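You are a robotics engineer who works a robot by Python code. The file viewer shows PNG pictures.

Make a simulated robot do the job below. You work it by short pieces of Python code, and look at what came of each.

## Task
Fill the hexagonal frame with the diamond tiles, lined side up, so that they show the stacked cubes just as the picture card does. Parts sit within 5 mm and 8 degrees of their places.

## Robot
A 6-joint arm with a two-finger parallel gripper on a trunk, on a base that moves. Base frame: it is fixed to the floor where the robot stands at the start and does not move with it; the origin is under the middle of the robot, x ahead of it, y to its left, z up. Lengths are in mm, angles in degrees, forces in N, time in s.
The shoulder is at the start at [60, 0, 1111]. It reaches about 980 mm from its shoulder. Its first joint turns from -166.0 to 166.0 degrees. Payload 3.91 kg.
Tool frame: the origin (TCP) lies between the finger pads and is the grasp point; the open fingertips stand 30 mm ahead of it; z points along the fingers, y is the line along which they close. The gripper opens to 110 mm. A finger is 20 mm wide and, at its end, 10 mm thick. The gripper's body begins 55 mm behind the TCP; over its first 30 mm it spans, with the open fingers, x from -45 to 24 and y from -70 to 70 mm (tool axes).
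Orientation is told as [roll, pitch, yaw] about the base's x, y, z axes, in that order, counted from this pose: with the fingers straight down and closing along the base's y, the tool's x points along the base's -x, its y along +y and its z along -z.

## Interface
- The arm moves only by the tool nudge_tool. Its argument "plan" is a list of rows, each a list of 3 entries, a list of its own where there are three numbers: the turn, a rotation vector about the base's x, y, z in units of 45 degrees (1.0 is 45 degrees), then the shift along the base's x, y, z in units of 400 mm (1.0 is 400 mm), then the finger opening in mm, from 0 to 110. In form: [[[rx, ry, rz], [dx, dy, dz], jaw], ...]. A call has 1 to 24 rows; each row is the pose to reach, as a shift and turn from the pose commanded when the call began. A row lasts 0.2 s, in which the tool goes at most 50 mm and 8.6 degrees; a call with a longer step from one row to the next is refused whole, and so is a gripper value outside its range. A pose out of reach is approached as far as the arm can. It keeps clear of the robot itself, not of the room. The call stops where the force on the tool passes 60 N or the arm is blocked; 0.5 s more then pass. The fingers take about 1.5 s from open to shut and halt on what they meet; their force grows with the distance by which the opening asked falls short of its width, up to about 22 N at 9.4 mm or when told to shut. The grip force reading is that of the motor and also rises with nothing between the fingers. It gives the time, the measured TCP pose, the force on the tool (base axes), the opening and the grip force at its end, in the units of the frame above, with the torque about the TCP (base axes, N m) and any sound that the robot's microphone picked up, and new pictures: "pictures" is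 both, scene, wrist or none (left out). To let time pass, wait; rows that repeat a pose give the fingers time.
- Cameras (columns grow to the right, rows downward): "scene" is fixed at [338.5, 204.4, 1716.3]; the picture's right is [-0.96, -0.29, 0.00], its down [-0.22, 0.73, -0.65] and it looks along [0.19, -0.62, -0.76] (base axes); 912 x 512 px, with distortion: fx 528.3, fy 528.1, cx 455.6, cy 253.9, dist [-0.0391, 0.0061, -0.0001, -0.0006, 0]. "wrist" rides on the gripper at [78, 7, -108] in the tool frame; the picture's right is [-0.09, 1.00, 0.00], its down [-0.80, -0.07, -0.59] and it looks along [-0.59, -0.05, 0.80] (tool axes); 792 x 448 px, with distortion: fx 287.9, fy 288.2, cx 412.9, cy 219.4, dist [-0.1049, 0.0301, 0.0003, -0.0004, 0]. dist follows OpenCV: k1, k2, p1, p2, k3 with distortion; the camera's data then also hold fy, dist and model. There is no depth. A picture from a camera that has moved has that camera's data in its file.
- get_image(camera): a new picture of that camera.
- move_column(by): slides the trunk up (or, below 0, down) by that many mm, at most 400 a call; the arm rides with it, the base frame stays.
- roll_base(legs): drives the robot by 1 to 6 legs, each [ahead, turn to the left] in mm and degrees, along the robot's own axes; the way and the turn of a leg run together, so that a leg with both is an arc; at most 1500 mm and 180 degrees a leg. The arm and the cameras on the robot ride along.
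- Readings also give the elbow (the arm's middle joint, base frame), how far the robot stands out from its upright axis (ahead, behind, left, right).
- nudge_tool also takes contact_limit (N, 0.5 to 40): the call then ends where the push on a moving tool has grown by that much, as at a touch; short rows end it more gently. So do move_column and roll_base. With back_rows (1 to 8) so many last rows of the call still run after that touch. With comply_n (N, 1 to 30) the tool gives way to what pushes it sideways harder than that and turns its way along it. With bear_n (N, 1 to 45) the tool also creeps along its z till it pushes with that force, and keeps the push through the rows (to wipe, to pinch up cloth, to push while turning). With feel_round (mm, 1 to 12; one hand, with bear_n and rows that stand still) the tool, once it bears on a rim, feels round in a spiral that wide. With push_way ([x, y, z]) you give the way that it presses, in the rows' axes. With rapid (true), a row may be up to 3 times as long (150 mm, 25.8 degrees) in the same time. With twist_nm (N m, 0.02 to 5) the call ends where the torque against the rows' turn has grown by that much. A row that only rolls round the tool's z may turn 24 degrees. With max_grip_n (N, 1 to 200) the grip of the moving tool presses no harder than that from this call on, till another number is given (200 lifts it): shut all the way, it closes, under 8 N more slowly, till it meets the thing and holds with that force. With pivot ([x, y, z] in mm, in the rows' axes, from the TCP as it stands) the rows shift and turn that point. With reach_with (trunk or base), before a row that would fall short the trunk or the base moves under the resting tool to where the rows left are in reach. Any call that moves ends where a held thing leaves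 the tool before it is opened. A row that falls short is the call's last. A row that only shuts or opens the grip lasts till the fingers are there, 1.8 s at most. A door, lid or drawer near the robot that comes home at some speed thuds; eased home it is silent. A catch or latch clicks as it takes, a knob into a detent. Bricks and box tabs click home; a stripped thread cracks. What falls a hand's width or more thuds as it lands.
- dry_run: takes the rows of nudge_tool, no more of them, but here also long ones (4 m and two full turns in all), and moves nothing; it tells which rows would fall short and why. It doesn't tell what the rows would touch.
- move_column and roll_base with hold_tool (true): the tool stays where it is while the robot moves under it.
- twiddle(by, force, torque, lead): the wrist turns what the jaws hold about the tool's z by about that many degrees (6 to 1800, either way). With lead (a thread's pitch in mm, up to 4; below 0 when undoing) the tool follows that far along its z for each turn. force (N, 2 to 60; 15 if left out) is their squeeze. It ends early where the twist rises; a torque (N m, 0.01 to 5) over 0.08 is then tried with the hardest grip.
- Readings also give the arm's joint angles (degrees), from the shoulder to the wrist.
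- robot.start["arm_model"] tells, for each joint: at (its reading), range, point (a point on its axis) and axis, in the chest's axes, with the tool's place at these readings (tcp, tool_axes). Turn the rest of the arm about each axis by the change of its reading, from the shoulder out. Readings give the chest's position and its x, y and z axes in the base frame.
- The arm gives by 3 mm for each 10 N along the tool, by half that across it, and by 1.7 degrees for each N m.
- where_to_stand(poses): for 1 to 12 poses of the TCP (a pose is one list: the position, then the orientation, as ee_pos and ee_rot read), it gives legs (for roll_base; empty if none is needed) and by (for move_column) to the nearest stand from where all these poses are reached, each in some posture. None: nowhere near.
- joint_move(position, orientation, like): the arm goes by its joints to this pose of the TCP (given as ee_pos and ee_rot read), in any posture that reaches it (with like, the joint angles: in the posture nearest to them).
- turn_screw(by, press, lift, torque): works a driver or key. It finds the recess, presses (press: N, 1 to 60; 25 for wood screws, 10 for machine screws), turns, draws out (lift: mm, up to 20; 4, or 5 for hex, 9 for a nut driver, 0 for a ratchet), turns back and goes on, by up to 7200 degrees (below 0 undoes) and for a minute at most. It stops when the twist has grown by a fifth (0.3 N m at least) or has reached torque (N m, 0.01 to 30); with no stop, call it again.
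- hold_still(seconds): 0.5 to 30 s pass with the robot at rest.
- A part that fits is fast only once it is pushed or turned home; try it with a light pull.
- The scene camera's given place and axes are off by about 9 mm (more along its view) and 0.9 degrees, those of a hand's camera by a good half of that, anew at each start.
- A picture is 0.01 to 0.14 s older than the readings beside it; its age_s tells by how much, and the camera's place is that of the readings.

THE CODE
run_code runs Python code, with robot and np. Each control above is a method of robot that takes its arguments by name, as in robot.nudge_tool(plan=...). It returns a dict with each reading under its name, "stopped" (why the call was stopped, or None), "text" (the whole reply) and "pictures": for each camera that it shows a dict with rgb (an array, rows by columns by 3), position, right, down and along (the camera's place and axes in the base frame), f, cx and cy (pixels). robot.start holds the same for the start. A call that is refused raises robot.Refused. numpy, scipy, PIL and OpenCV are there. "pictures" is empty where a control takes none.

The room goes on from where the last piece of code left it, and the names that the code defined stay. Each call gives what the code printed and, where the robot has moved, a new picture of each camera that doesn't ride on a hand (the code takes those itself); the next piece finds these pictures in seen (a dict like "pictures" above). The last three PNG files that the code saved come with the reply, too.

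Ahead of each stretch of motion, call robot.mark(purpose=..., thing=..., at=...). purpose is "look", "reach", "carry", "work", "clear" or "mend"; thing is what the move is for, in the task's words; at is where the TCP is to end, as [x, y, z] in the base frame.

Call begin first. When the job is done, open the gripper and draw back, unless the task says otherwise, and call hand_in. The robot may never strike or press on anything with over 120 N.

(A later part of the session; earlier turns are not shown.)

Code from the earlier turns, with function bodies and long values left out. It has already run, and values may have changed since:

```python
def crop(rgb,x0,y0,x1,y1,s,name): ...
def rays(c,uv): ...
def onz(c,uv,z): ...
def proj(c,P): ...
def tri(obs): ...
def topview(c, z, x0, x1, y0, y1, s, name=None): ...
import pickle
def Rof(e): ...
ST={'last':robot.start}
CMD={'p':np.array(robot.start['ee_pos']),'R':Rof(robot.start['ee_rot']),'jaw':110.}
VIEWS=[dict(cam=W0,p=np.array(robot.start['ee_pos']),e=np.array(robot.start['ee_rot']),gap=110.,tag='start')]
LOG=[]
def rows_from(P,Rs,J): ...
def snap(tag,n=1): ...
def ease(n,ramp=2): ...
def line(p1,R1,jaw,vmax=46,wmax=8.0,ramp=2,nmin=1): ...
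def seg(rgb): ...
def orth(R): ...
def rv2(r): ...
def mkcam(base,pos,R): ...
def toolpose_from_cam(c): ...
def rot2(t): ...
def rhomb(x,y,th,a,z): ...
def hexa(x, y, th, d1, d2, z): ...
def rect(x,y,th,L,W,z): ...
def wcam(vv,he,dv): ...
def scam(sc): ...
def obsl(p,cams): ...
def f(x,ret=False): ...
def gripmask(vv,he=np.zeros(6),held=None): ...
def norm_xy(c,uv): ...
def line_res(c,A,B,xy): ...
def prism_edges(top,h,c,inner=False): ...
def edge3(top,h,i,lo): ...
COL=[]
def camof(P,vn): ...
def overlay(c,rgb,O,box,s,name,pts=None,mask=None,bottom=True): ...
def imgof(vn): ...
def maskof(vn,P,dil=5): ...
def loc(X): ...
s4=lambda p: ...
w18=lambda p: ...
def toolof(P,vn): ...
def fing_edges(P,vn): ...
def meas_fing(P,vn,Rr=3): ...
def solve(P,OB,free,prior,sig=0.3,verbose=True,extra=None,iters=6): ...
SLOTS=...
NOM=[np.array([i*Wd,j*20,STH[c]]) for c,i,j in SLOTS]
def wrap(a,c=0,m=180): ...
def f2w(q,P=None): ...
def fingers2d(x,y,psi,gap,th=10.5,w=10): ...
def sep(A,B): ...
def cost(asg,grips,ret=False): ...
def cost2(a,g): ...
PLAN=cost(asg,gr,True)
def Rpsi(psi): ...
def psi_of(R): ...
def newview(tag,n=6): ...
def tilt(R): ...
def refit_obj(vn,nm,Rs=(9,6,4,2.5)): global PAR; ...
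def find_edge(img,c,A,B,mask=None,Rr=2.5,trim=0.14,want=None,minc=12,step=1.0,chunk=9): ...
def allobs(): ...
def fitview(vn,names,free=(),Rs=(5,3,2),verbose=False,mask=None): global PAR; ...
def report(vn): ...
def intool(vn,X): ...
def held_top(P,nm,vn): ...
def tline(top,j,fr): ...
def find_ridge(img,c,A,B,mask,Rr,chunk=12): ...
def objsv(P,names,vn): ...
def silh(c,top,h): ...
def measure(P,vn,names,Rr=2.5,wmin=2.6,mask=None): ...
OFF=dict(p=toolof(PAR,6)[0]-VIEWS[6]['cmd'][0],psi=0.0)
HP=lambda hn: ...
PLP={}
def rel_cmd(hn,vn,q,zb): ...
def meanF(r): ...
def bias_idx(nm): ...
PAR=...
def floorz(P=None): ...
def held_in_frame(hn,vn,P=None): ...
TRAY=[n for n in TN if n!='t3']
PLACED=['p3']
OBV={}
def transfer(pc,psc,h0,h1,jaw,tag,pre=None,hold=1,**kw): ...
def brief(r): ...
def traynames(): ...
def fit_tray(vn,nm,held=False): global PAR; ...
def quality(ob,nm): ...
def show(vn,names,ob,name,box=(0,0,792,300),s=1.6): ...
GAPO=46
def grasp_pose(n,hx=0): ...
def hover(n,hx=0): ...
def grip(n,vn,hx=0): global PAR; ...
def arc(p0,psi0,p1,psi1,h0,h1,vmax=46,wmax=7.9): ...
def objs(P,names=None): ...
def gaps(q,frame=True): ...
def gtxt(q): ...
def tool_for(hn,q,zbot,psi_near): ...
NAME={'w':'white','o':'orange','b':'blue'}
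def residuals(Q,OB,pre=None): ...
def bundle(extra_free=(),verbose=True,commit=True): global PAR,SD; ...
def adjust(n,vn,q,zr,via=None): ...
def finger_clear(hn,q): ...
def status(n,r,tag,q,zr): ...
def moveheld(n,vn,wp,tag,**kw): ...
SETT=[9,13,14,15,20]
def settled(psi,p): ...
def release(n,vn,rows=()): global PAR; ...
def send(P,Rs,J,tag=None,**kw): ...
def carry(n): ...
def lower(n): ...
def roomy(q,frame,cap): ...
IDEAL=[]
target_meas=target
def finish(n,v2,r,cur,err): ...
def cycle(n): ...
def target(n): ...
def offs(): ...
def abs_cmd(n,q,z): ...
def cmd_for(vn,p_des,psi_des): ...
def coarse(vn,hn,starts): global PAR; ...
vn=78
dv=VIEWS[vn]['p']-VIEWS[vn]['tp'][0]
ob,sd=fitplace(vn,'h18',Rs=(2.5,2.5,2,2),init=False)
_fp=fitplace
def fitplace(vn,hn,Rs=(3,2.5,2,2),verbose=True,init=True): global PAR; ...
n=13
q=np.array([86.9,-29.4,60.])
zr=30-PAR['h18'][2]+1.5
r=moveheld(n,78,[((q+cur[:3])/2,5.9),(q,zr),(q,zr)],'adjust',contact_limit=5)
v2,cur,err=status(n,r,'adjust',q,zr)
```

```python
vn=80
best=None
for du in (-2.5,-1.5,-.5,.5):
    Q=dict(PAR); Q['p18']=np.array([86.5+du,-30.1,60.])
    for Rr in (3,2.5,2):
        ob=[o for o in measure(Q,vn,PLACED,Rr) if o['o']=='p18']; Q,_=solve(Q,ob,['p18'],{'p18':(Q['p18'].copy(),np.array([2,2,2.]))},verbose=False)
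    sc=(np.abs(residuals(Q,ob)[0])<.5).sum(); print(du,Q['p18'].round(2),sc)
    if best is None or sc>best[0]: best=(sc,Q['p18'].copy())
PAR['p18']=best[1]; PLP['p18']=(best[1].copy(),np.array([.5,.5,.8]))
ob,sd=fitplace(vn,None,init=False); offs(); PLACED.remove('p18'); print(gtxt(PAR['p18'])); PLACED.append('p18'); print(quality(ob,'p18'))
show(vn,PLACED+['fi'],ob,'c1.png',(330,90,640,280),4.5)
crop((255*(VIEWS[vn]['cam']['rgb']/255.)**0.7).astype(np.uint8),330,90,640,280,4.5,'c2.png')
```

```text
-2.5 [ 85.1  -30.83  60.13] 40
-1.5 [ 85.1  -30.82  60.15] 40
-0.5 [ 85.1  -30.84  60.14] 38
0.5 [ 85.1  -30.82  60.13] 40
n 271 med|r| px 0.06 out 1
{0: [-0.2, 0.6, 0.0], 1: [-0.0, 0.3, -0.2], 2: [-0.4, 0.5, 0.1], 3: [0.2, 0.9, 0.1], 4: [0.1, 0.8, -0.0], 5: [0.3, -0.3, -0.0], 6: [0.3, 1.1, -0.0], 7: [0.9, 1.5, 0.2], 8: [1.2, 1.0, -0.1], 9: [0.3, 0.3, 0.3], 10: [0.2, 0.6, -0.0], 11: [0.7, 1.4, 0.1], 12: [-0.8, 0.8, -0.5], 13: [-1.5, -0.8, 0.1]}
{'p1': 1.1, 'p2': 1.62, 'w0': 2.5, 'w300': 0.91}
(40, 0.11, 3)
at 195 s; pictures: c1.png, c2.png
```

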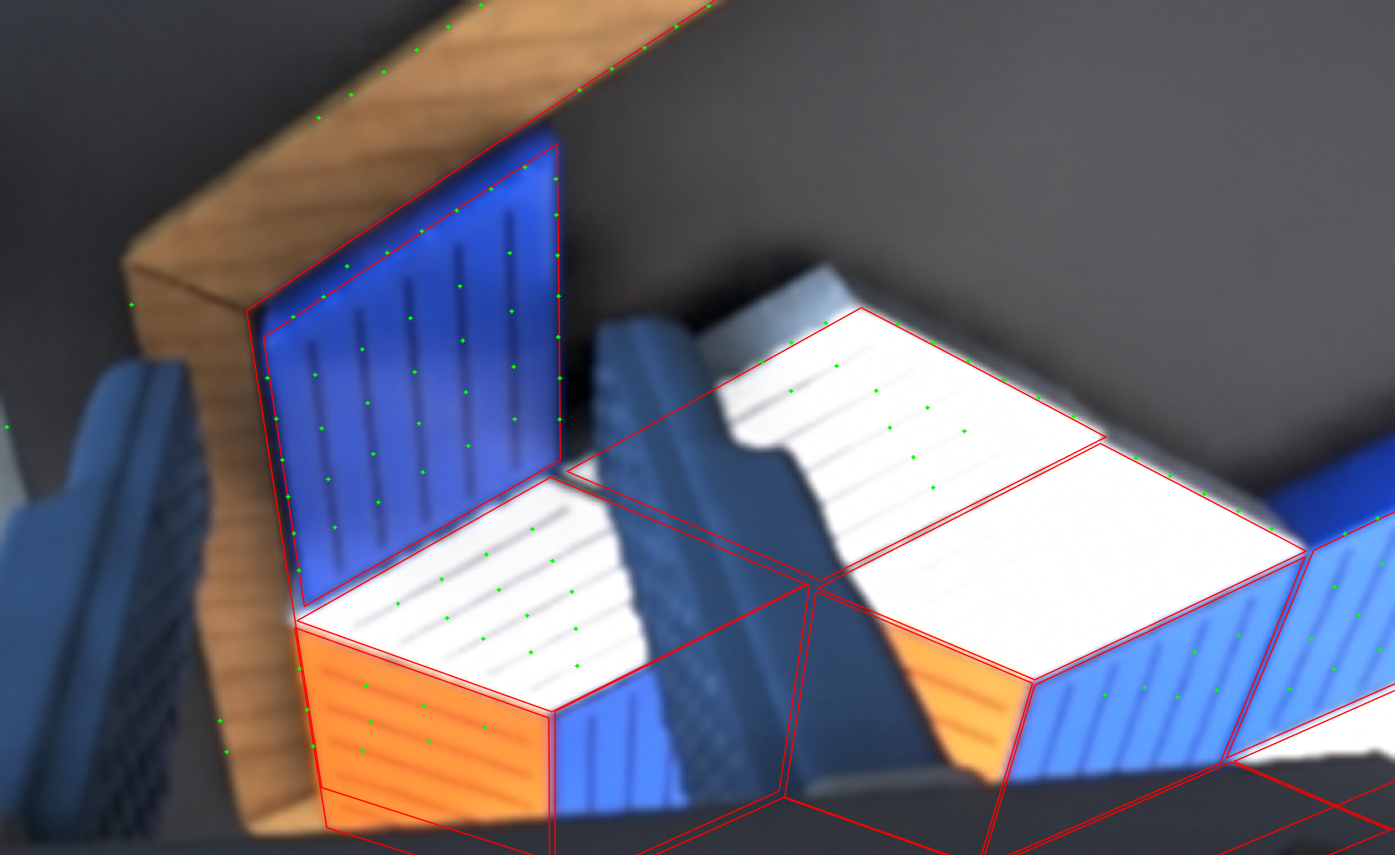

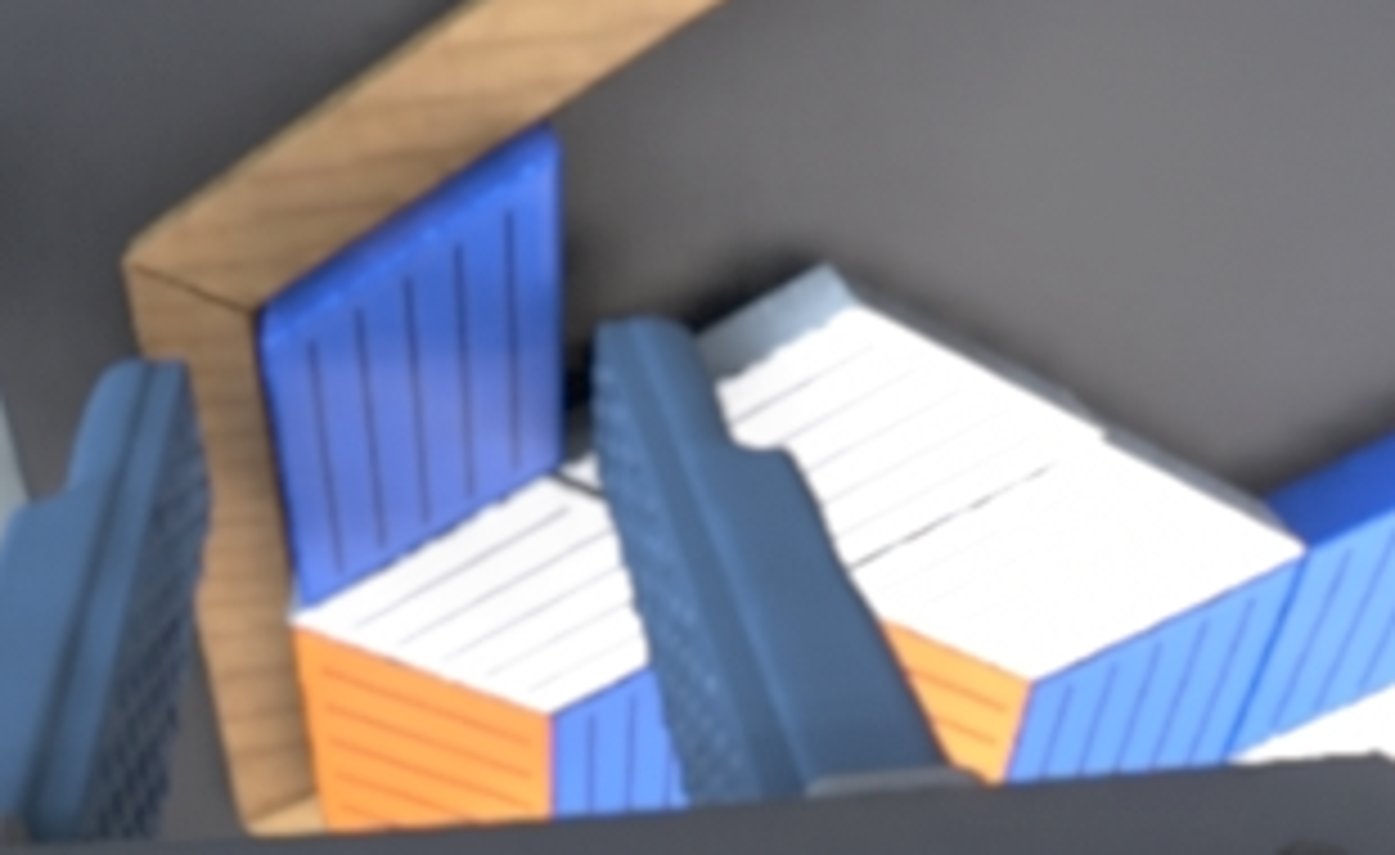

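```python
def lower2(n):
    k,g,pk,pl=PLAN[n]; hn='h%d'%k; q=target(n); qa=roomy(q,False,2.4); qb=roomy(q,True,1.6)
    zr=30-PAR[hn][2]+1.5
    print('  target',q.round(2),gtxt(q),'via',(qa-q)[:2].round(1),(qb-q)[:2].round(1),gtxt(qb),'release at',round(zr,1))
    C=[abs_cmd(n,a,z) for a,z in [(qa,15),(qa,11.5),((qa+qb)/2,9.8),(qb,9.2),(qb,9.2)]]
    r=send([c[0] for c in C],[Rpsi(c[1]) for c in C],[0]*len(C),tag='lower%d'%n,contact_limit=5)
    v2,cur,err=status(n,r,'lower',qb,9.2); assert r['stopped'] is None,'touch above the rim'
    SETT.append(v2)
    r=moveheld(n,v2,[(qb,8),((q+qb)/2,zr+.8),(q,zr),(q,zr)],'home',contact_limit=5)
    v2,cur,err=status(n,r,'home',q,zr); ST.update(q=q,zr=zr,free=False)
    return v2,r,cur,err
def finish(n,v2,r,cur,err):
    hn='h%d'%PLAN[n][0]; q,zr=ST['q'],ST['zr']
    assert r['stopped'] is None,'touch on the way down'
    def bad(cur,err):
        wall=min(v for k,v in gaps(cur).items() if k[0]=='w'); over=cur[3]-(29.95-PAR[hn][2])
        return np.linalg.norm(err[:2])>1.4 or abs(err[2])>1.2 or wall<0.25 or not 0.75<over<3.0
    if bad(cur,err):
        r=moveheld(n,v2,[(q,zr)]*3,'adjust',contact_limit=5); v2,cur,err=status(n,r,'adjust',q,zr)
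        assert r['stopped'] is None and not bad(cur,err),'still off'
    return release(n,v2)
def release(n,vn):
    global PAR
    k=PLAN[n][0]; hn='h%d'%k; pn='p%d'%k; cur=held_in_frame(hn,vn)
    robot.mark(purpose='clear',thing=NAME[COL[k]]+' diamond tile',at=CMD['p'].round(1).tolist())
    r=send([CMD['p']],[CMD['R']],[GAPO],tag='open%d'%n)
    v2=newview('released%d'%n,3); c0=np.r_[cur[:2],wrap(cur[2],NOM[n][2])]; PAR[pn]=c0.copy(); PLP[pn]=(c0.copy(),np.array([1,1,1.5])); PLACED.append(pn)
    ob,sd=fitplace(v2,None)
    if quality(ob,pn)[0]<28:
        best=None
        for d in [(0,0),(1.5,0),(-1.5,0),(0,1.5),(0,-1.5)]:
            Q=dict(PAR); Q[pn]=c0+[*d,0]
            for Rr in (3,2.5,2):
                o=[o for o in measure(Q,v2,PLACED,Rr) if o['o']==pn]; Q,_=solve(Q,o,[pn],{pn:(Q[pn].copy(),np.array([2,2,2.]))},verbose=False)
            sc=(np.abs(residuals(Q,o)[0])<.5).sum()
            if best is None or sc>best[0]: best=(sc,Q[pn].copy())
        PAR[pn]=best[1]; PLP[pn]=(best[1].copy(),np.array([.5,.5,.8])); ob,sd=fitplace(v2,None,init=False)
    report(v2); SETT.append(v2); PLACED.remove(pn); gt=gtxt(PAR[pn]); PLACED.append(pn)
    print('PLACED',n,pn,PAR[pn].round(2),'drift',(PAR[pn]-c0).round(2),'off nominal',(PAR[pn]-NOM[n]).round(2),gt,quality(ob,pn))
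    show(v2,PLACED+['fi'],ob,'c3.png',(130,0,690,290),2.2)
    assert quality(ob,pn)[0]>=20 and np.abs(PAR[pn]-c0).max()<2.5
    return v2
def cycle(n,low=lower2):
    print('---- slot',n,SLOTS[n])
    vn=hover(n); grip(n,vn); carry(n); v3=finish(n,*low(n))
    pickle.dump(dict(PAR=PAR,PLACED=PLACED,TRAY=TRAY,CMD=CMD,PLAN=PLAN),open('state.pkl','wb')); return v3
def target(n):
    q=IDEAL[n].copy(); g=gaps(q,False)
    if g and min(g.values())<-2.0:
        print('  neighbours intrude',gtxt(q)); q=(q+target_meas(n))/2
    return q
v3=cycle(14); offs()
```

```text
---- slot 14 ('b', 1.5, -2.5)
t 200.1 hover14 F [1.1, -0.2, 1.1] gap 45.8 gf 0.0 stop None | err [-0.7  1.   1.2] trunk 74.0
n 176 med|r| px 0.14 out 2
view 81 hover14 true-cmd [-2.63  0.8   2.65] dpsi -0.08 tilt [-0.16  0.2 ] | true-camdata [-1.44  0.72  1.65  0.04 -0.    0.14]
t20 shift [-0.31 -0.38  0.18] quality (42, 0.07, 4)
t 202.5 grip14 F [0.2, 0.02, -0.01] gap 33.4 gf 8.8 stop None | err [-1.2  2.5 -1.3] trunk 74.0
n 134 med|r| px 0.155 out 4
view 82 grip14 true-cmd [-2.32  1.38  1.39] dpsi 0.14 tilt [-0.11  0.18] | true-camdata [-1.69 -1.3   0.81  0.12 -0.06  0.11]
h20 [-1.8  -0.49 25.1  29.93 -0.   -0.  ] expected x -1.09 z by size 24.33 (34, 0.09, 4)
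t 207.2 carry14 F [-0.1, 0.5, 0.2] gap 33.4 gf 8.0 stop None | err [-1.9  1.   0.5] trunk 74.0
n 329 med|r| px 0.069 out 7
view 83 carry14 true-cmd [-1.97  0.92  1.06] dpsi -0.23 tilt [-0.05 -0.02] | true-camdata [ 1.19 -0.46 -0.09  0.02  0.04 -0.03]
  slip [-0.06  0.13 -0.13  0.05 -0.49 -0.16] (28, 0.09, 4) held at [ 48.7  -54.08  59.9   18.54] sd [0.05 0.06 0.07 0.04 0.03 0.03]
  target [ 52.46 -48.9   60.  ] {'p1': 0.58, 'p2': 0.96, 'p18': -1.26, 'w300': 1.62} via [-3.7 -4. ] [-2.7 -2. ] {'p2': 1.39, 'p18': 1.42, 'w300': 1.21} release at 6.5
t 208.4 lower14 F [0.6, -0.2, -0.8] gap 33.4 gf 8.5 stop None | err [0.  0.4 0.4] trunk 74.0
n 334 med|r| px 0.063 out 8
view 84 lower14 true-cmd [-1.05  0.77  1.87] dpsi -0.32 tilt [-0.04 -0.04] | true-camdata [-0.25  0.73  0.63 -0.01 -0.12 -0.02]
  F uvz [-0.02  0.63 -0.8 ] held at [ 49.7  -50.86  60.12  10.23] err [-0.08  0.06  0.12  1.03] {'p2': 1.26, 'p18': 1.45, 'w300': 1.24}
t 209.5 home14 F [0.5, 0.7, -0.4] gap 33.4 gf 8.4 stop None | err [-1.7  1.   0.5] trunk 74.0
n 370 med|r| px 0.055 out 6
   moved? p18 [0.41 0.04 0.05] [0.08 0.18 0.24]
view 85 home14 true-cmd [-1.46  1.59  1.59] dpsi -0.2 tilt [-0.01 -0.03] | true-camdata [ 0.28 -0.54  0.21 -0.11  0.07  0.07]
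  F uvz [-0.83  0.22 -0.4 ] held at [ 51.8  -49.56  60.04   6.36] err [-0.66 -0.66  0.04 -0.16] {'p1': 1.47, 'p2': 1.25, 'p18': -0.22, 'w300': 1.35}
t 210.3 open14 F [-0.2, -0.12, 0.28] gap 45.4 gf 0.0 stop None | err [-1.6  1.2  0.5] trunk 74.0
n 331 med|r| px 0.053 out 3
   moved? p20 [-0.61  0.09 -0.02] [0.05 0.14 0.19]
view 86 released14 true-cmd [-1.35  1.81  1.48] dpsi -0.19 tilt [-0.04 -0.03] | true-camdata [ 0.28 -0.5   0.16 -0.12  0.07  0.07]
PLACED 14 p20 [ 51.19 -49.47  60.01] drift [-0.61  0.09 -0.02] off nominal [-0.77  0.53  0.01] {'p1': 1.67, 'p2': 0.89, 'p18': 0.49, 'w300': 1.75} (29, 0.09, 2)
{0: [-0.2, 0.6, 0.0], 1: [-0.0, 0.3, -0.2], 2: [-0.4, 0.5, 0.1], 3: [0.2, 0.9, 0.1], 4: [0.1, 0.8, -0.0], 5: [0.3, -0.3, -0.0], 6: [0.3, 1.1, -0.0], 7: [0.9, 1.5, 0.2], 8: [1.2, 1.0, -0.1], 9: [0.3, 0.3, 0.3], 10: [0.2, 0.5, -0.0], 11: [0.6, 1.3, 0.1], 12: [-0.8, 0.8, -0.4], 13: [-1.0, -0.3, 0.1], 14: [-0.8, 0.5, 0.0]}
at 210 s; pictures: scene, c1.png, c2.png, c3.png
```

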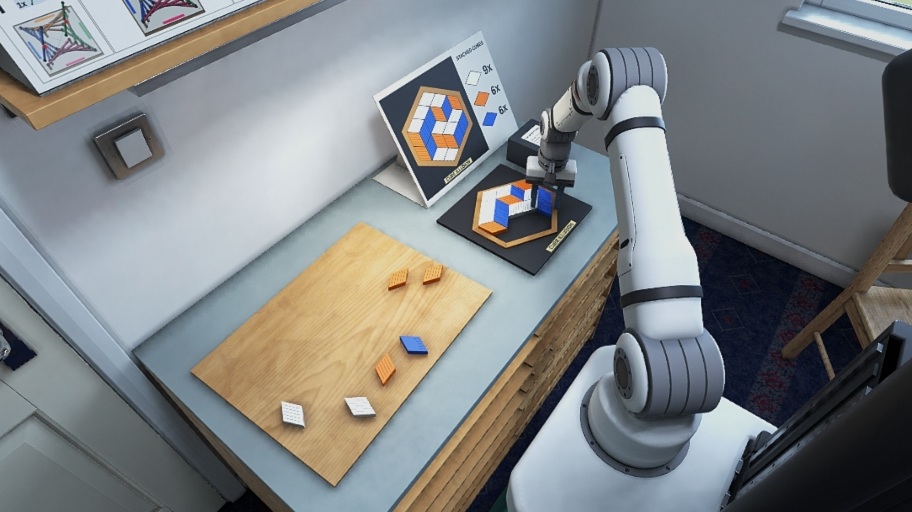

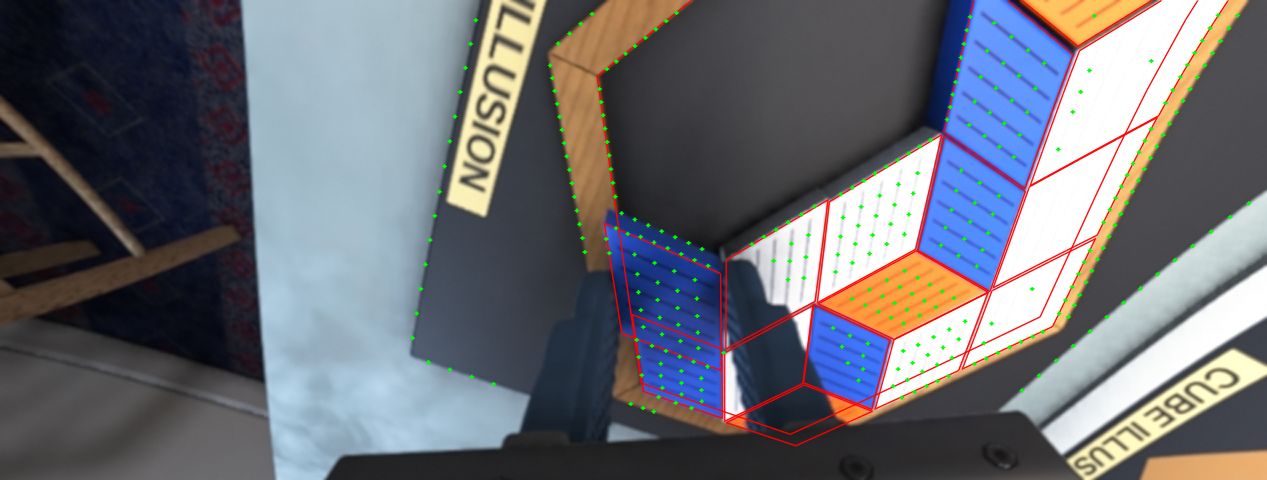

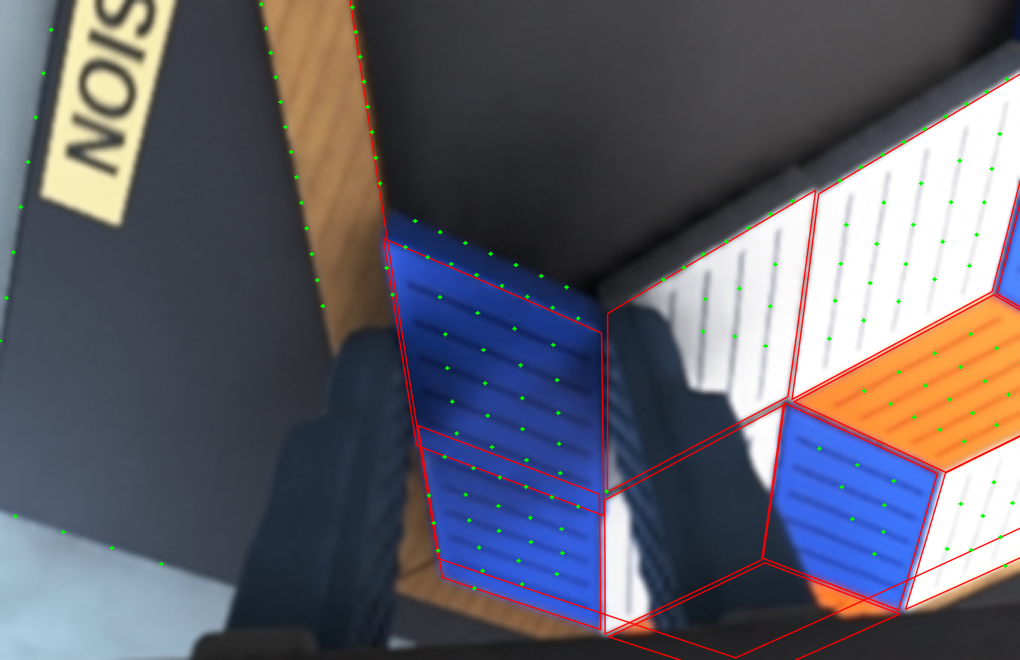

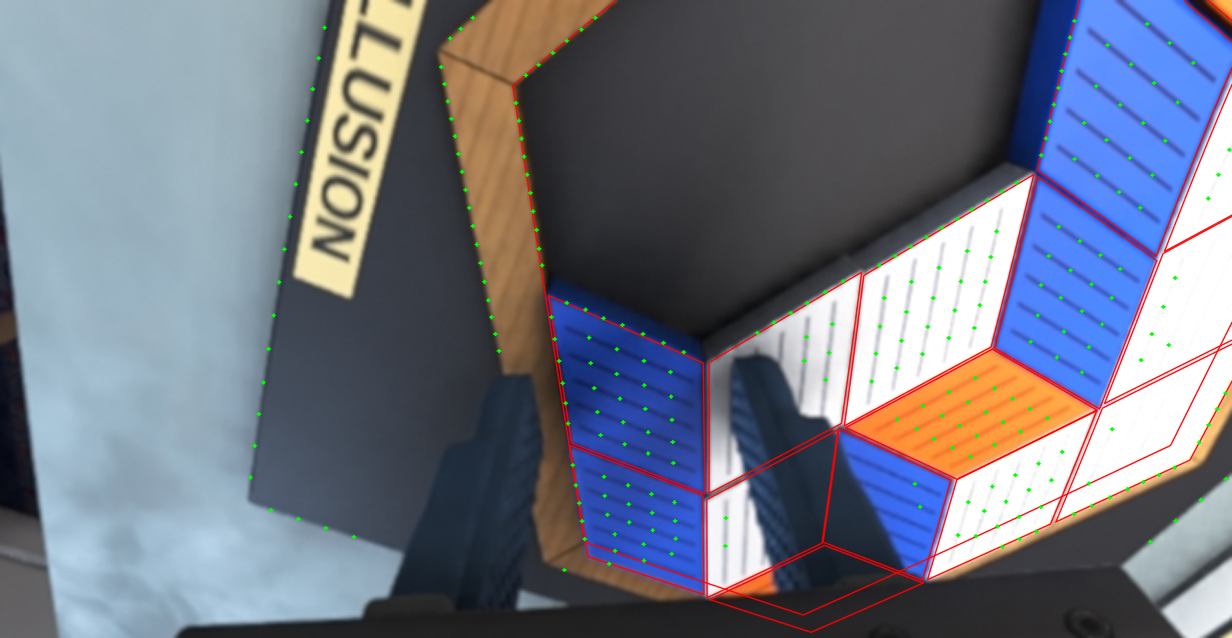

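```python
OFF['p']=np.array([-1.6,1.0,1.9]); SETT[:]=[v for v in SETT if v>=62]
def lower2(n):
    k,g,pk,pl=PLAN[n]; hn='h%d'%k; q=target(n); qa=roomy(q,False,2.4); qb=roomy(q,True,1.6)
    zr=30-PAR[hn][2]+1.5
    print('  target',q.round(2),gtxt(q),'via',(qa-q)[:2].round(1),(qb-q)[:2].round(1),gtxt(qb),'release at',round(zr,1))
    C=[abs_cmd(n,a,z) for a,z in [(qa,15),(qa,11.5),((qa+qb)/2,9.8),(qb,9.2),(qb,9.2)]]
    r=send([c[0] for c in C],[Rpsi(c[1]) for c in C],[0]*len(C),tag='lower%d'%n,contact_limit=5)
    v2,cur,err=status(n,r,'lower',qb,9.2); assert r['stopped'] is None,'touch above the rim'
    SETT.append(v2); d=np.r_[q[:2]-cur[:2],0]; q2=q+d/max(np.linalg.norm(d),2.5)*0.4
    r=moveheld(n,v2,[(qb,8),((q+qb)/2,zr+.8),(q2,zr),(q2,zr)],'home',contact_limit=5)
    v2,cur,err=status(n,r,'home',q,zr); ST.update(q=q,zr=zr,free=False)
    return v2,r,cur,err
v3=cycle(15,lower2); offs()
```

```text
---- slot 15 ('o', 0.5, -2.5)
t 214.3 hover15 F [0.3, 0.1, -0.5] gap 45.4 gf 0.0 stop None | err [-0.7  3.6 -0.4] trunk 74.0
n 287 med|r| px 0.139 out 11
view 87 hover15 true-cmd [-1.15  2.2   1.53] dpsi 0.09 tilt [-0.16  0.13] | true-camdata [ 0.72 -0.4   0.75 -0.03  0.03 -0.06]
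t14 shift [-0.01  0.53 -0.32] quality (43, 0.12, 4)
t 216.5 grip15 F [-0.01, -0.13, 0.14] gap 33.5 gf 8.3 stop None | err [-1.8  1.   0. ] trunk 74.0
n 236 med|r| px 0.143 out 25
view 88 grip15 true-cmd [-2.75  0.69  1.42] dpsi 0.04 tilt [-0.17  0.1 ] | true-camdata [-0.98 -0.16 -0.71 -0.04 -0.06  0.06]
h14 [ -0.48   0.04  25.41 -29.63  -0.    -0.  ] expected x -0.31 z by size 25.34 (38, 0.12, 4)
t 220.4 carry15 F [0.1, 0.2, 0.2] gap 33.5 gf 8.2 stop None | err [ 0.2  2.7 -1.2] trunk 74.0
n 347 med|r| px 0.087 out 3
view 89 carry15 true-cmd [0.7  2.06 1.24] dpsi -0.37 tilt [-0.15  0.2 ] | true-camdata [-0.03  0.58  0.46 -0.07  0.2   0.01]
  slip [-0.09  0.01 -0.01 -0.17 -0.09 -0.11] (35, 0.06, 4) held at [ 13.19 -48.19 119.69  18.69] sd [0.05 0.08 0.06 0.05 0.04 0.02]
  target [ 17.82 -49.   120.  ] {'p7': 1.45, 'p2': 0.05, 'p20': -0.56, 'w300': 1.92} via [-3. -1.] [-2.3 -0.7] {'p2': 1.83, 'p20': 1.79, 'w300': 2.49} release at 6.1
t 221.6 lower15 F [-0.8, 0.5, 0.1] gap 33.5 gf 8.6 stop None | err [ 0.4  2.8 -0. ] trunk 74.0
n 364 med|r| px 0.091 out 0
view 90 lower15 true-cmd [0.08 2.14 0.91] dpsi -0.22 tilt [-0.13  0.25] | true-camdata [-0.58  0.88  0.28  0.    0.29  0.04]
  F uvz [-0.19 -0.92  0.1 ] held at [ 14.39 -48.77 120.12   9.02] err [-1.08  0.93  0.12 -0.18] {'p2': 1.59}
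t 222.7 home15 F [0.6, -0.2, -0.3] gap 33.5 gf 9.1 stop None | err [-1.   1.2 -0.4] trunk 74.0
n 327 med|r| px 0.109 out 2
   moved? p18 [ 1.26  0.02 -0.04] [0.04 0.09 0.11]
   moved? p20 [ 0.38 -0.65  0.17] [0.31 0.19 0.27]
view 91 home15 true-cmd [-0.27  1.32  2.06] dpsi -0.13 tilt [-0.1   0.26] | true-camdata [-0.68  0.32  0.01  0.03  0.38 -0.1 ]
  F uvz [-0.02  0.63 -0.3 ] held at [ 19.08 -49.05 120.     7.23] err [ 1.26 -0.05  0.    1.13] {'p7': 2.29, 'p2': -0.4, 'p20': -1.51, 'w300': 1.24}
t 223.5 open15 F [0.01, 0.02, 0.45] gap 46.5 gf 0.0 stop None | err [0.2 1.6 0.3] trunk 74.0
n 327 med|r| px 0.078 out 1
   moved? p20 [ 1.27  0.59 -0.16] [0.05 0.1  0.14]
   moved? p14 [-0.58  0.18 -0.77] [0.14 0.1  0.17]
view 92 released15 true-cmd [0.01 1.06 1.5 ] dpsi -0.14 tilt [-0.09  0.26] | true-camdata [-0.66  0.31 -0.05  0.01  0.37 -0.11]
PLACED 15 p14 [ 18.5  -48.87 119.23] drift [-0.58  0.18 -0.77] off nominal [ 1.18  1.13 -0.77] {'p7': 1.87, 'p2': -0.22, 'p20': 0.25, 'w300': 1.7} (33, 0.06, 2)
{0: [-0.2, 0.6, 0.0], 1: [-0.0, 0.3, -0.2], 2: [-0.4, 0.5, 0.1], 3: [0.2, 0.9, 0.1], 4: [0.1, 0.8, -0.0], 5: [0.3, -0.3, -0.0], 6: [0.3, 1.1, -0.0], 7: [0.9, 1.5, 0.2], 8: [1.2, 1.0, -0.1], 9: [0.3, 0.3, 0.3], 10: [0.1, 0.8, -0.0], 11: [0.8, 1.7, 0.0], 12: [-1.0, 1.6, -0.3], 13: [0.3, -0.1, 0.0], 14: [0.8, 0.3, 0.0], 15: [1.2, 1.1, -0.8]}
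at 224 s; pictures: scene, c1.png, c2.png, c3.png
```

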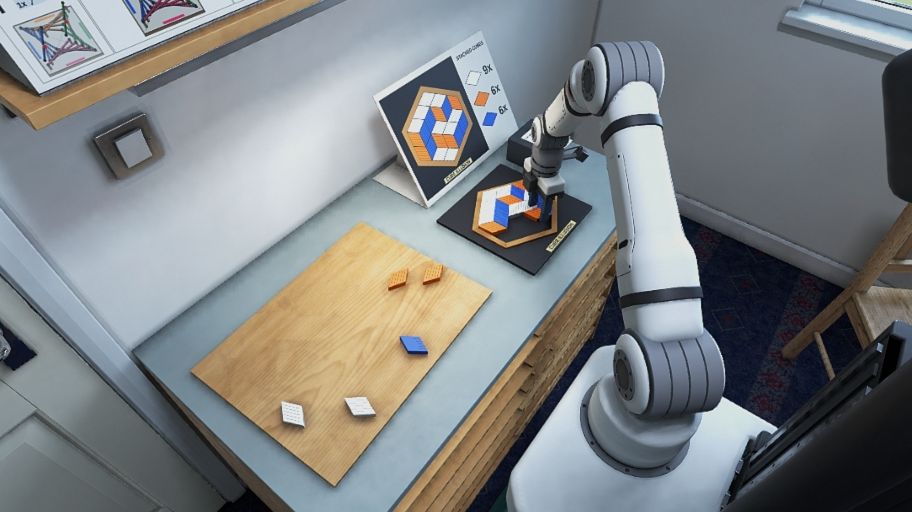

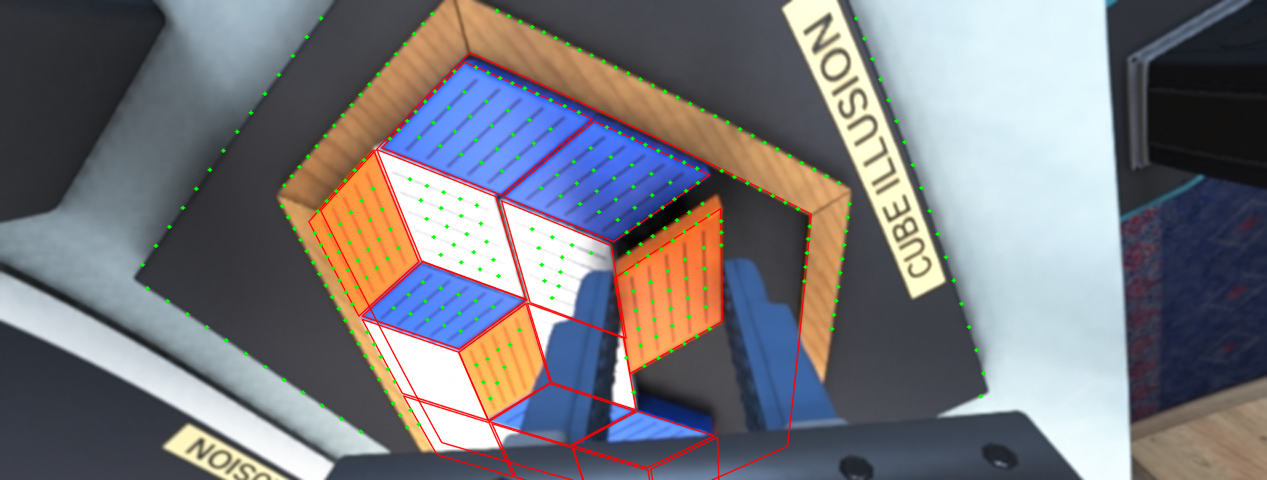

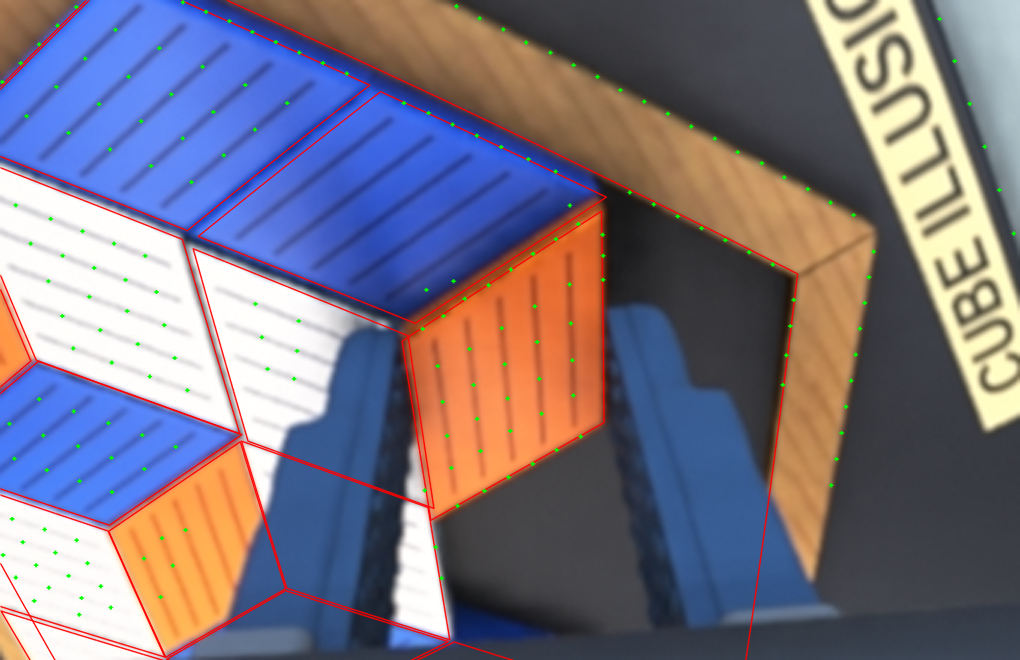

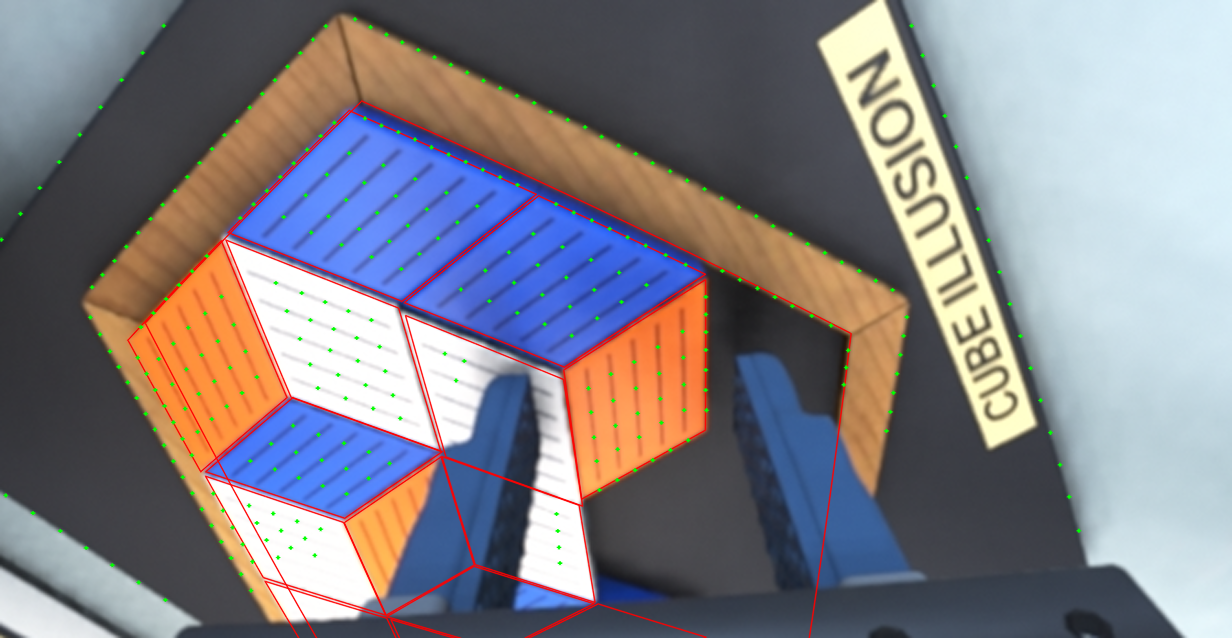

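```python
v3=cycle(16,lower2); offs()
```

```text
---- slot 16 ('o', -0.5, -1.5)
t 226.4 hover16 F [0.0, 0.0, 0.1] gap 46.5 gf 0.0 stop None | err [-1.4  1.6 -0.1] trunk 74.0
n 105 med|r| px 0.106 out 1
view 93 hover16 true-cmd [-1.29  1.28  1.03] dpsi -0.26 tilt [-0.38  0.32] | true-camdata [-0.03 -0.42  1.12  0.07  0.06 -0.01]
t11 shift [ 0.74 -0.84 -0.59] quality (40, 0.08, 4)
t 228.7 grip16 F [-0.08, 0.09, 0.23] gap 33.5 gf 7.9 stop None | err [-0.7  0.3  0.8] trunk 74.0
n 43 med|r| px 0.113 out 0
view 94 grip16 true-cmd [-1.46  1.07  2.04] dpsi -0.36 tilt [-0.3  -0.04] | true-camdata [ 0.58  0.33  0.84  0.04 -0.01  0.04]
h11 [-0.24 -0.   26.16 29.86 -0.   -0.  ] expected x -0.13 z by size 24.85 (34, 0.15, 4)
t 231.6 carry16 F [-0.1, 0.2, -0.2] gap 33.5 gf 8.9 stop None | err [-0.7  0.6 -1.6] trunk 74.0
n 356 med|r| px 0.095 out 1
view 95 carry16 true-cmd [-0.51  0.67 -0.11] dpsi 0.02 tilt [-0.17  0.13] | true-camdata [ 0.04 -0.13 -1.81  0.02  0.14 -0.01]
  slip [ 0.08 -0.03 -0.07  0.24 -0.1   0.  ] (37, 0.13, 4) held at [-17.86 -31.63 120.42  17.52] sd [0.05 0.04 0.04 0.03 0.05 0.02]
  target [-16.82 -29.   120.  ] {'p15': 1.79, 'p17': 0.78, 'p7': 1.42, 'p2': 0.5, 'p14': 1.26} via [-1.4 -2.7] [-0.4 -1.4] {'p17': 1.77, 'p2': 1.86, 'p14': 1.63} release at 5.4
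t 232.8 lower16 F [1.3, 0.3, 0.7] gap 33.5 gf 8.2 stop None | err [-0.5  2.   0.3] trunk 74.0
n 361 med|r| px 0.092 out 1
view 96 lower16 true-cmd [-0.73  1.8   0.73] dpsi -0.04 tilt [-0.14  0.12] | true-camdata [ 0.75  0.81 -0.39 -0.07 -0.   -0.06]
  F uvz [-0.74  1.11  0.7 ] held at [-17.87 -30.58 120.07   9.69] err [-0.68 -0.22  0.07  0.49] {'p17': 1.63, 'p2': 2.39, 'p14': 2.27}
t 233.8 home16 F [0.0, -0.1, -0.1] gap 33.5 gf 8.6 stop None | err [ 0.5  1.1 -0.3] trunk 74.0
n 366 med|r| px 0.101 out 1
view 97 home16 true-cmd [-0.98  1.14  1.4 ] dpsi 0.05 tilt [-0.15  0.12] | true-camdata [-0.12  1.76  0.52 -0.1  -0.02  0.07]
  F uvz [ 0.09  0.03 -0.1 ] held at [-16.09 -28.7  120.05   6.11] err [0.73 0.3  0.05 0.71] {'p15': 1.31, 'p17': 0.88, 'p7': 0.8, 'p2': -0.11, 'p14': 0.51}
t 234.6 open16 F [0.27, -0.02, -0.18] gap 45.6 gf 0.0 stop None | err [ 0.7  0.9 -0.2] trunk 74.0
n 345 med|r| px 0.074 out 1
view 98 released16 true-cmd [-0.68  0.69  0.74] dpsi 0.04 tilt [-0.16  0.13] | true-camdata [ 0.07  1.54 -0.36 -0.1   0.    0.06]
PLACED 16 p11 [-15.93 -28.61 120.01] drift [ 0.16  0.09 -0.04] off nominal [1.39 1.39 0.01] {'p15': 1.32, 'p17': 0.94, 'p7': 0.65, 'p2': -0.16, 'p14': 0.37} (31, 0.06, 2)
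{0: [-0.2, 0.6, 0.0], 1: [-0.0, 0.3, -0.2], 2: [-0.4, 0.5, 0.1], 3: [0.2, 0.9, 0.1], 4: [0.1, 0.8, -0.0], 5: [0.3, -0.3, -0.0], 6: [0.4, 1.2, -0.1], 7: [0.9, 1.5, 0.3], 8: [1.2, 1.0, -0.1], 9: [0.3, 0.3, 0.3], 10: [0.1, 0.8, -0.0], 11: [0.9, 1.6, 0.0], 12: [-0.6, 1.4, -0.0], 13: [0.3, -0.1, 0.0], 14: [0.9, 0.5, 0.1], 15: [1.1, 1.0, -0.7], 16: [1.4, 1.4, 0.0]}
at 235 s; pictures: scene, c1.png, c2.png, c3.png
```

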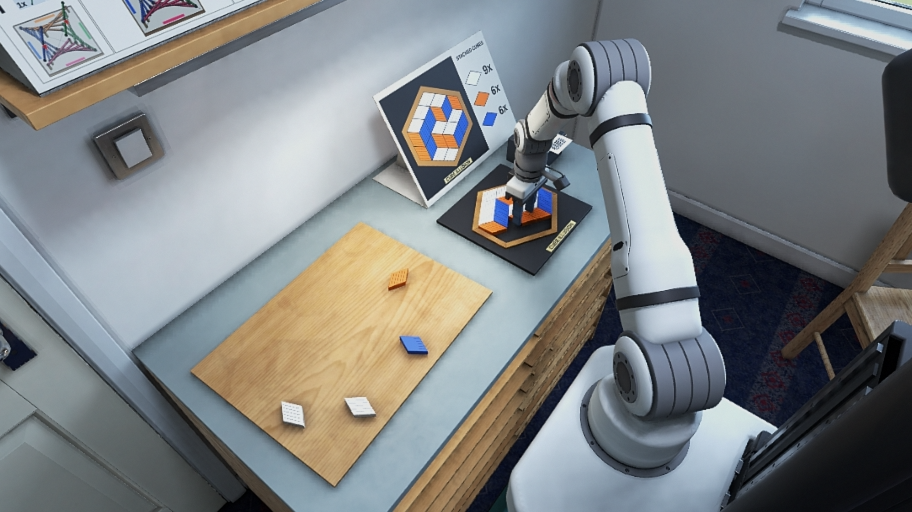

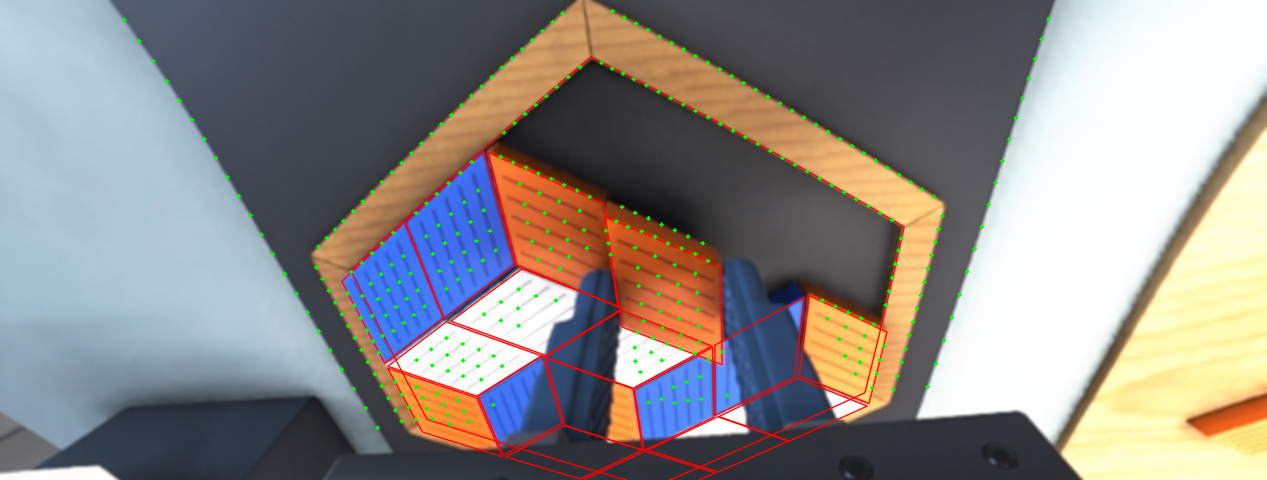

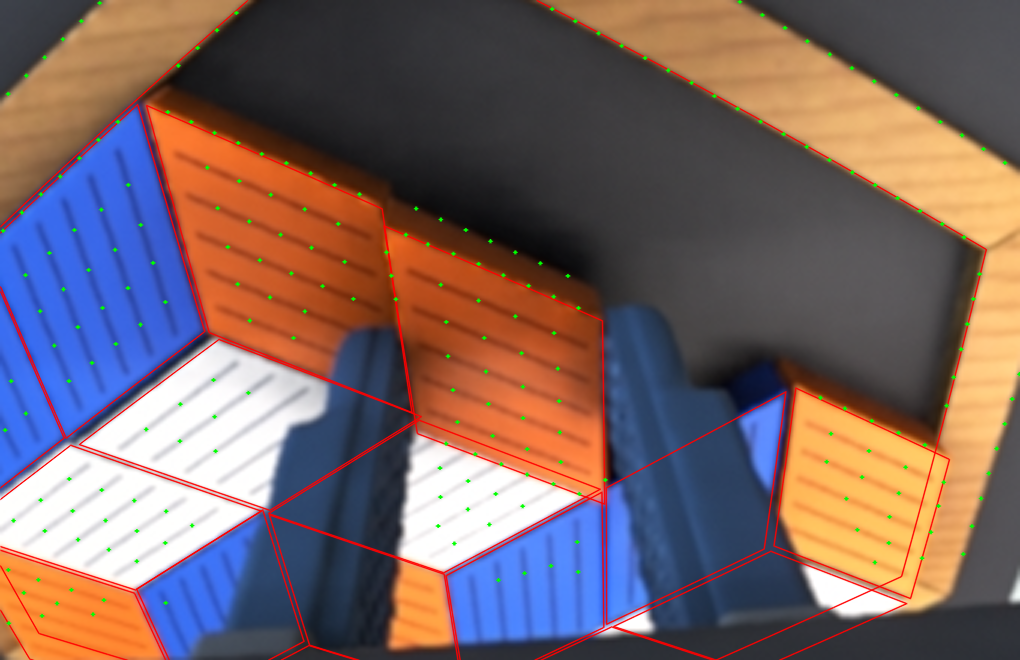

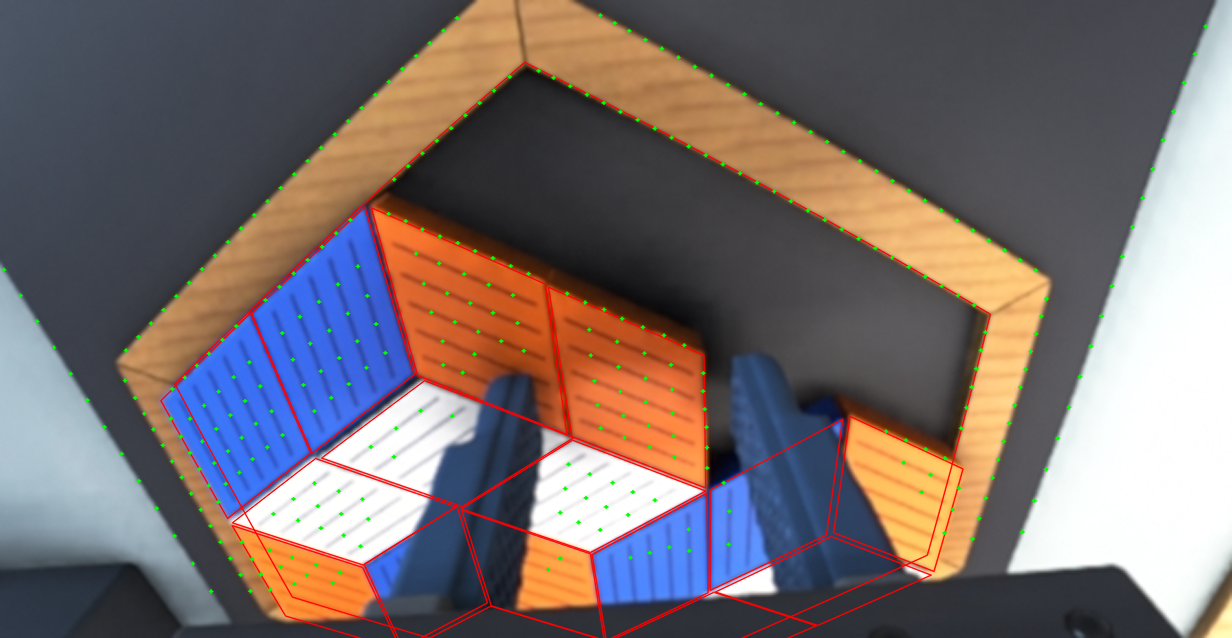

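```python
assert len(PLACED)==17 and LOG[-1]['tag']=='open16' and quality(OBV[len(VIEWS)-1],PLACED[-1])[0]>=20 and np.abs(PAR[PLACED[-1]]-NOM[16]).max()<2.5
v3=cycle(17,lower2); offs()
```

```text
---- slot 17 ('b', -1.5, -1.5)
t 238.0 hover17 F [0.9, 0.1, -0.2] gap 45.6 gf 0.1 stop None | err [-0.1  1.3  1.9] trunk 74.0
n 171 med|r| px 0.131 out 2
view 99 hover17 true-cmd [-0.63  0.78  2.96] dpsi -0.01 tilt [-0.36  0.21] | true-camdata [-0.34 -0.7   0.05  0.08  0.05  0.04]
t19 shift [ 0.18 -0.22 -0.12] quality (43, 0.09, 4)
t 240.4 grip17 F [0.02, 0.3, 0.08] gap 33.4 gf 8.6 stop None | err [0.2 1.1 1.2] trunk 74.0
n 110 med|r| px 0.174 out 1
view 100 grip17 true-cmd [-1.01  0.83  2.72] dpsi 0.09 tilt [-0.32  0.16] | true-camdata [-0.56 -0.26  0.13 -0.03 -0.09  0.08]
h19 [ -0.24   0.03  26.35 -29.69  -0.     0.  ] expected x -0.02 z by size 25.83 (37, 0.18, 4)
t 243.6 carry17 F [0.0, -0.1, 0.5] gap 33.4 gf 8.5 stop None | err [-1.7  1.1  1.6] trunk 74.0
n 331 med|r| px 0.065 out 7
view 101 carry17 true-cmd [-2.27  1.72  2.42] dpsi 0.03 tilt [0.18 0.23] | true-camdata [ 0.73  0.65  0.02 -0.03  0.04 -0.05]
  slip [-0.81  0.01  0.02 -0.32  0.11  0.03] (38, 0.06, 4) held at [-52.88 -33.56  59.78  20.37] sd [0.07 0.04 0.06 0.03 0.05 0.02]
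Traceback (most recent call last):
  File "code65", line 3, in <module>
    v3=cycle(17,lower2); offs()
  File "code62", line 46, in cycle
    vn=hover(n); grip(n,vn); carry(n); v3=finish(n,*low(n))
                             ~~~~~^^^
  File "code45", line 23, in carry
    assert quality(ob,hn)[0]>=22 and np.abs(PAR[hn]-h0)[:3].max()<0.8
           ^^^^^^^^^^^^^^^^^^^^^^^^^^^^^^^^^^^^^^^^^^^^^^^^^^^^^^^^^^
AssertionError
at 244 s; pictures: scene, c2.png, c1.png
```

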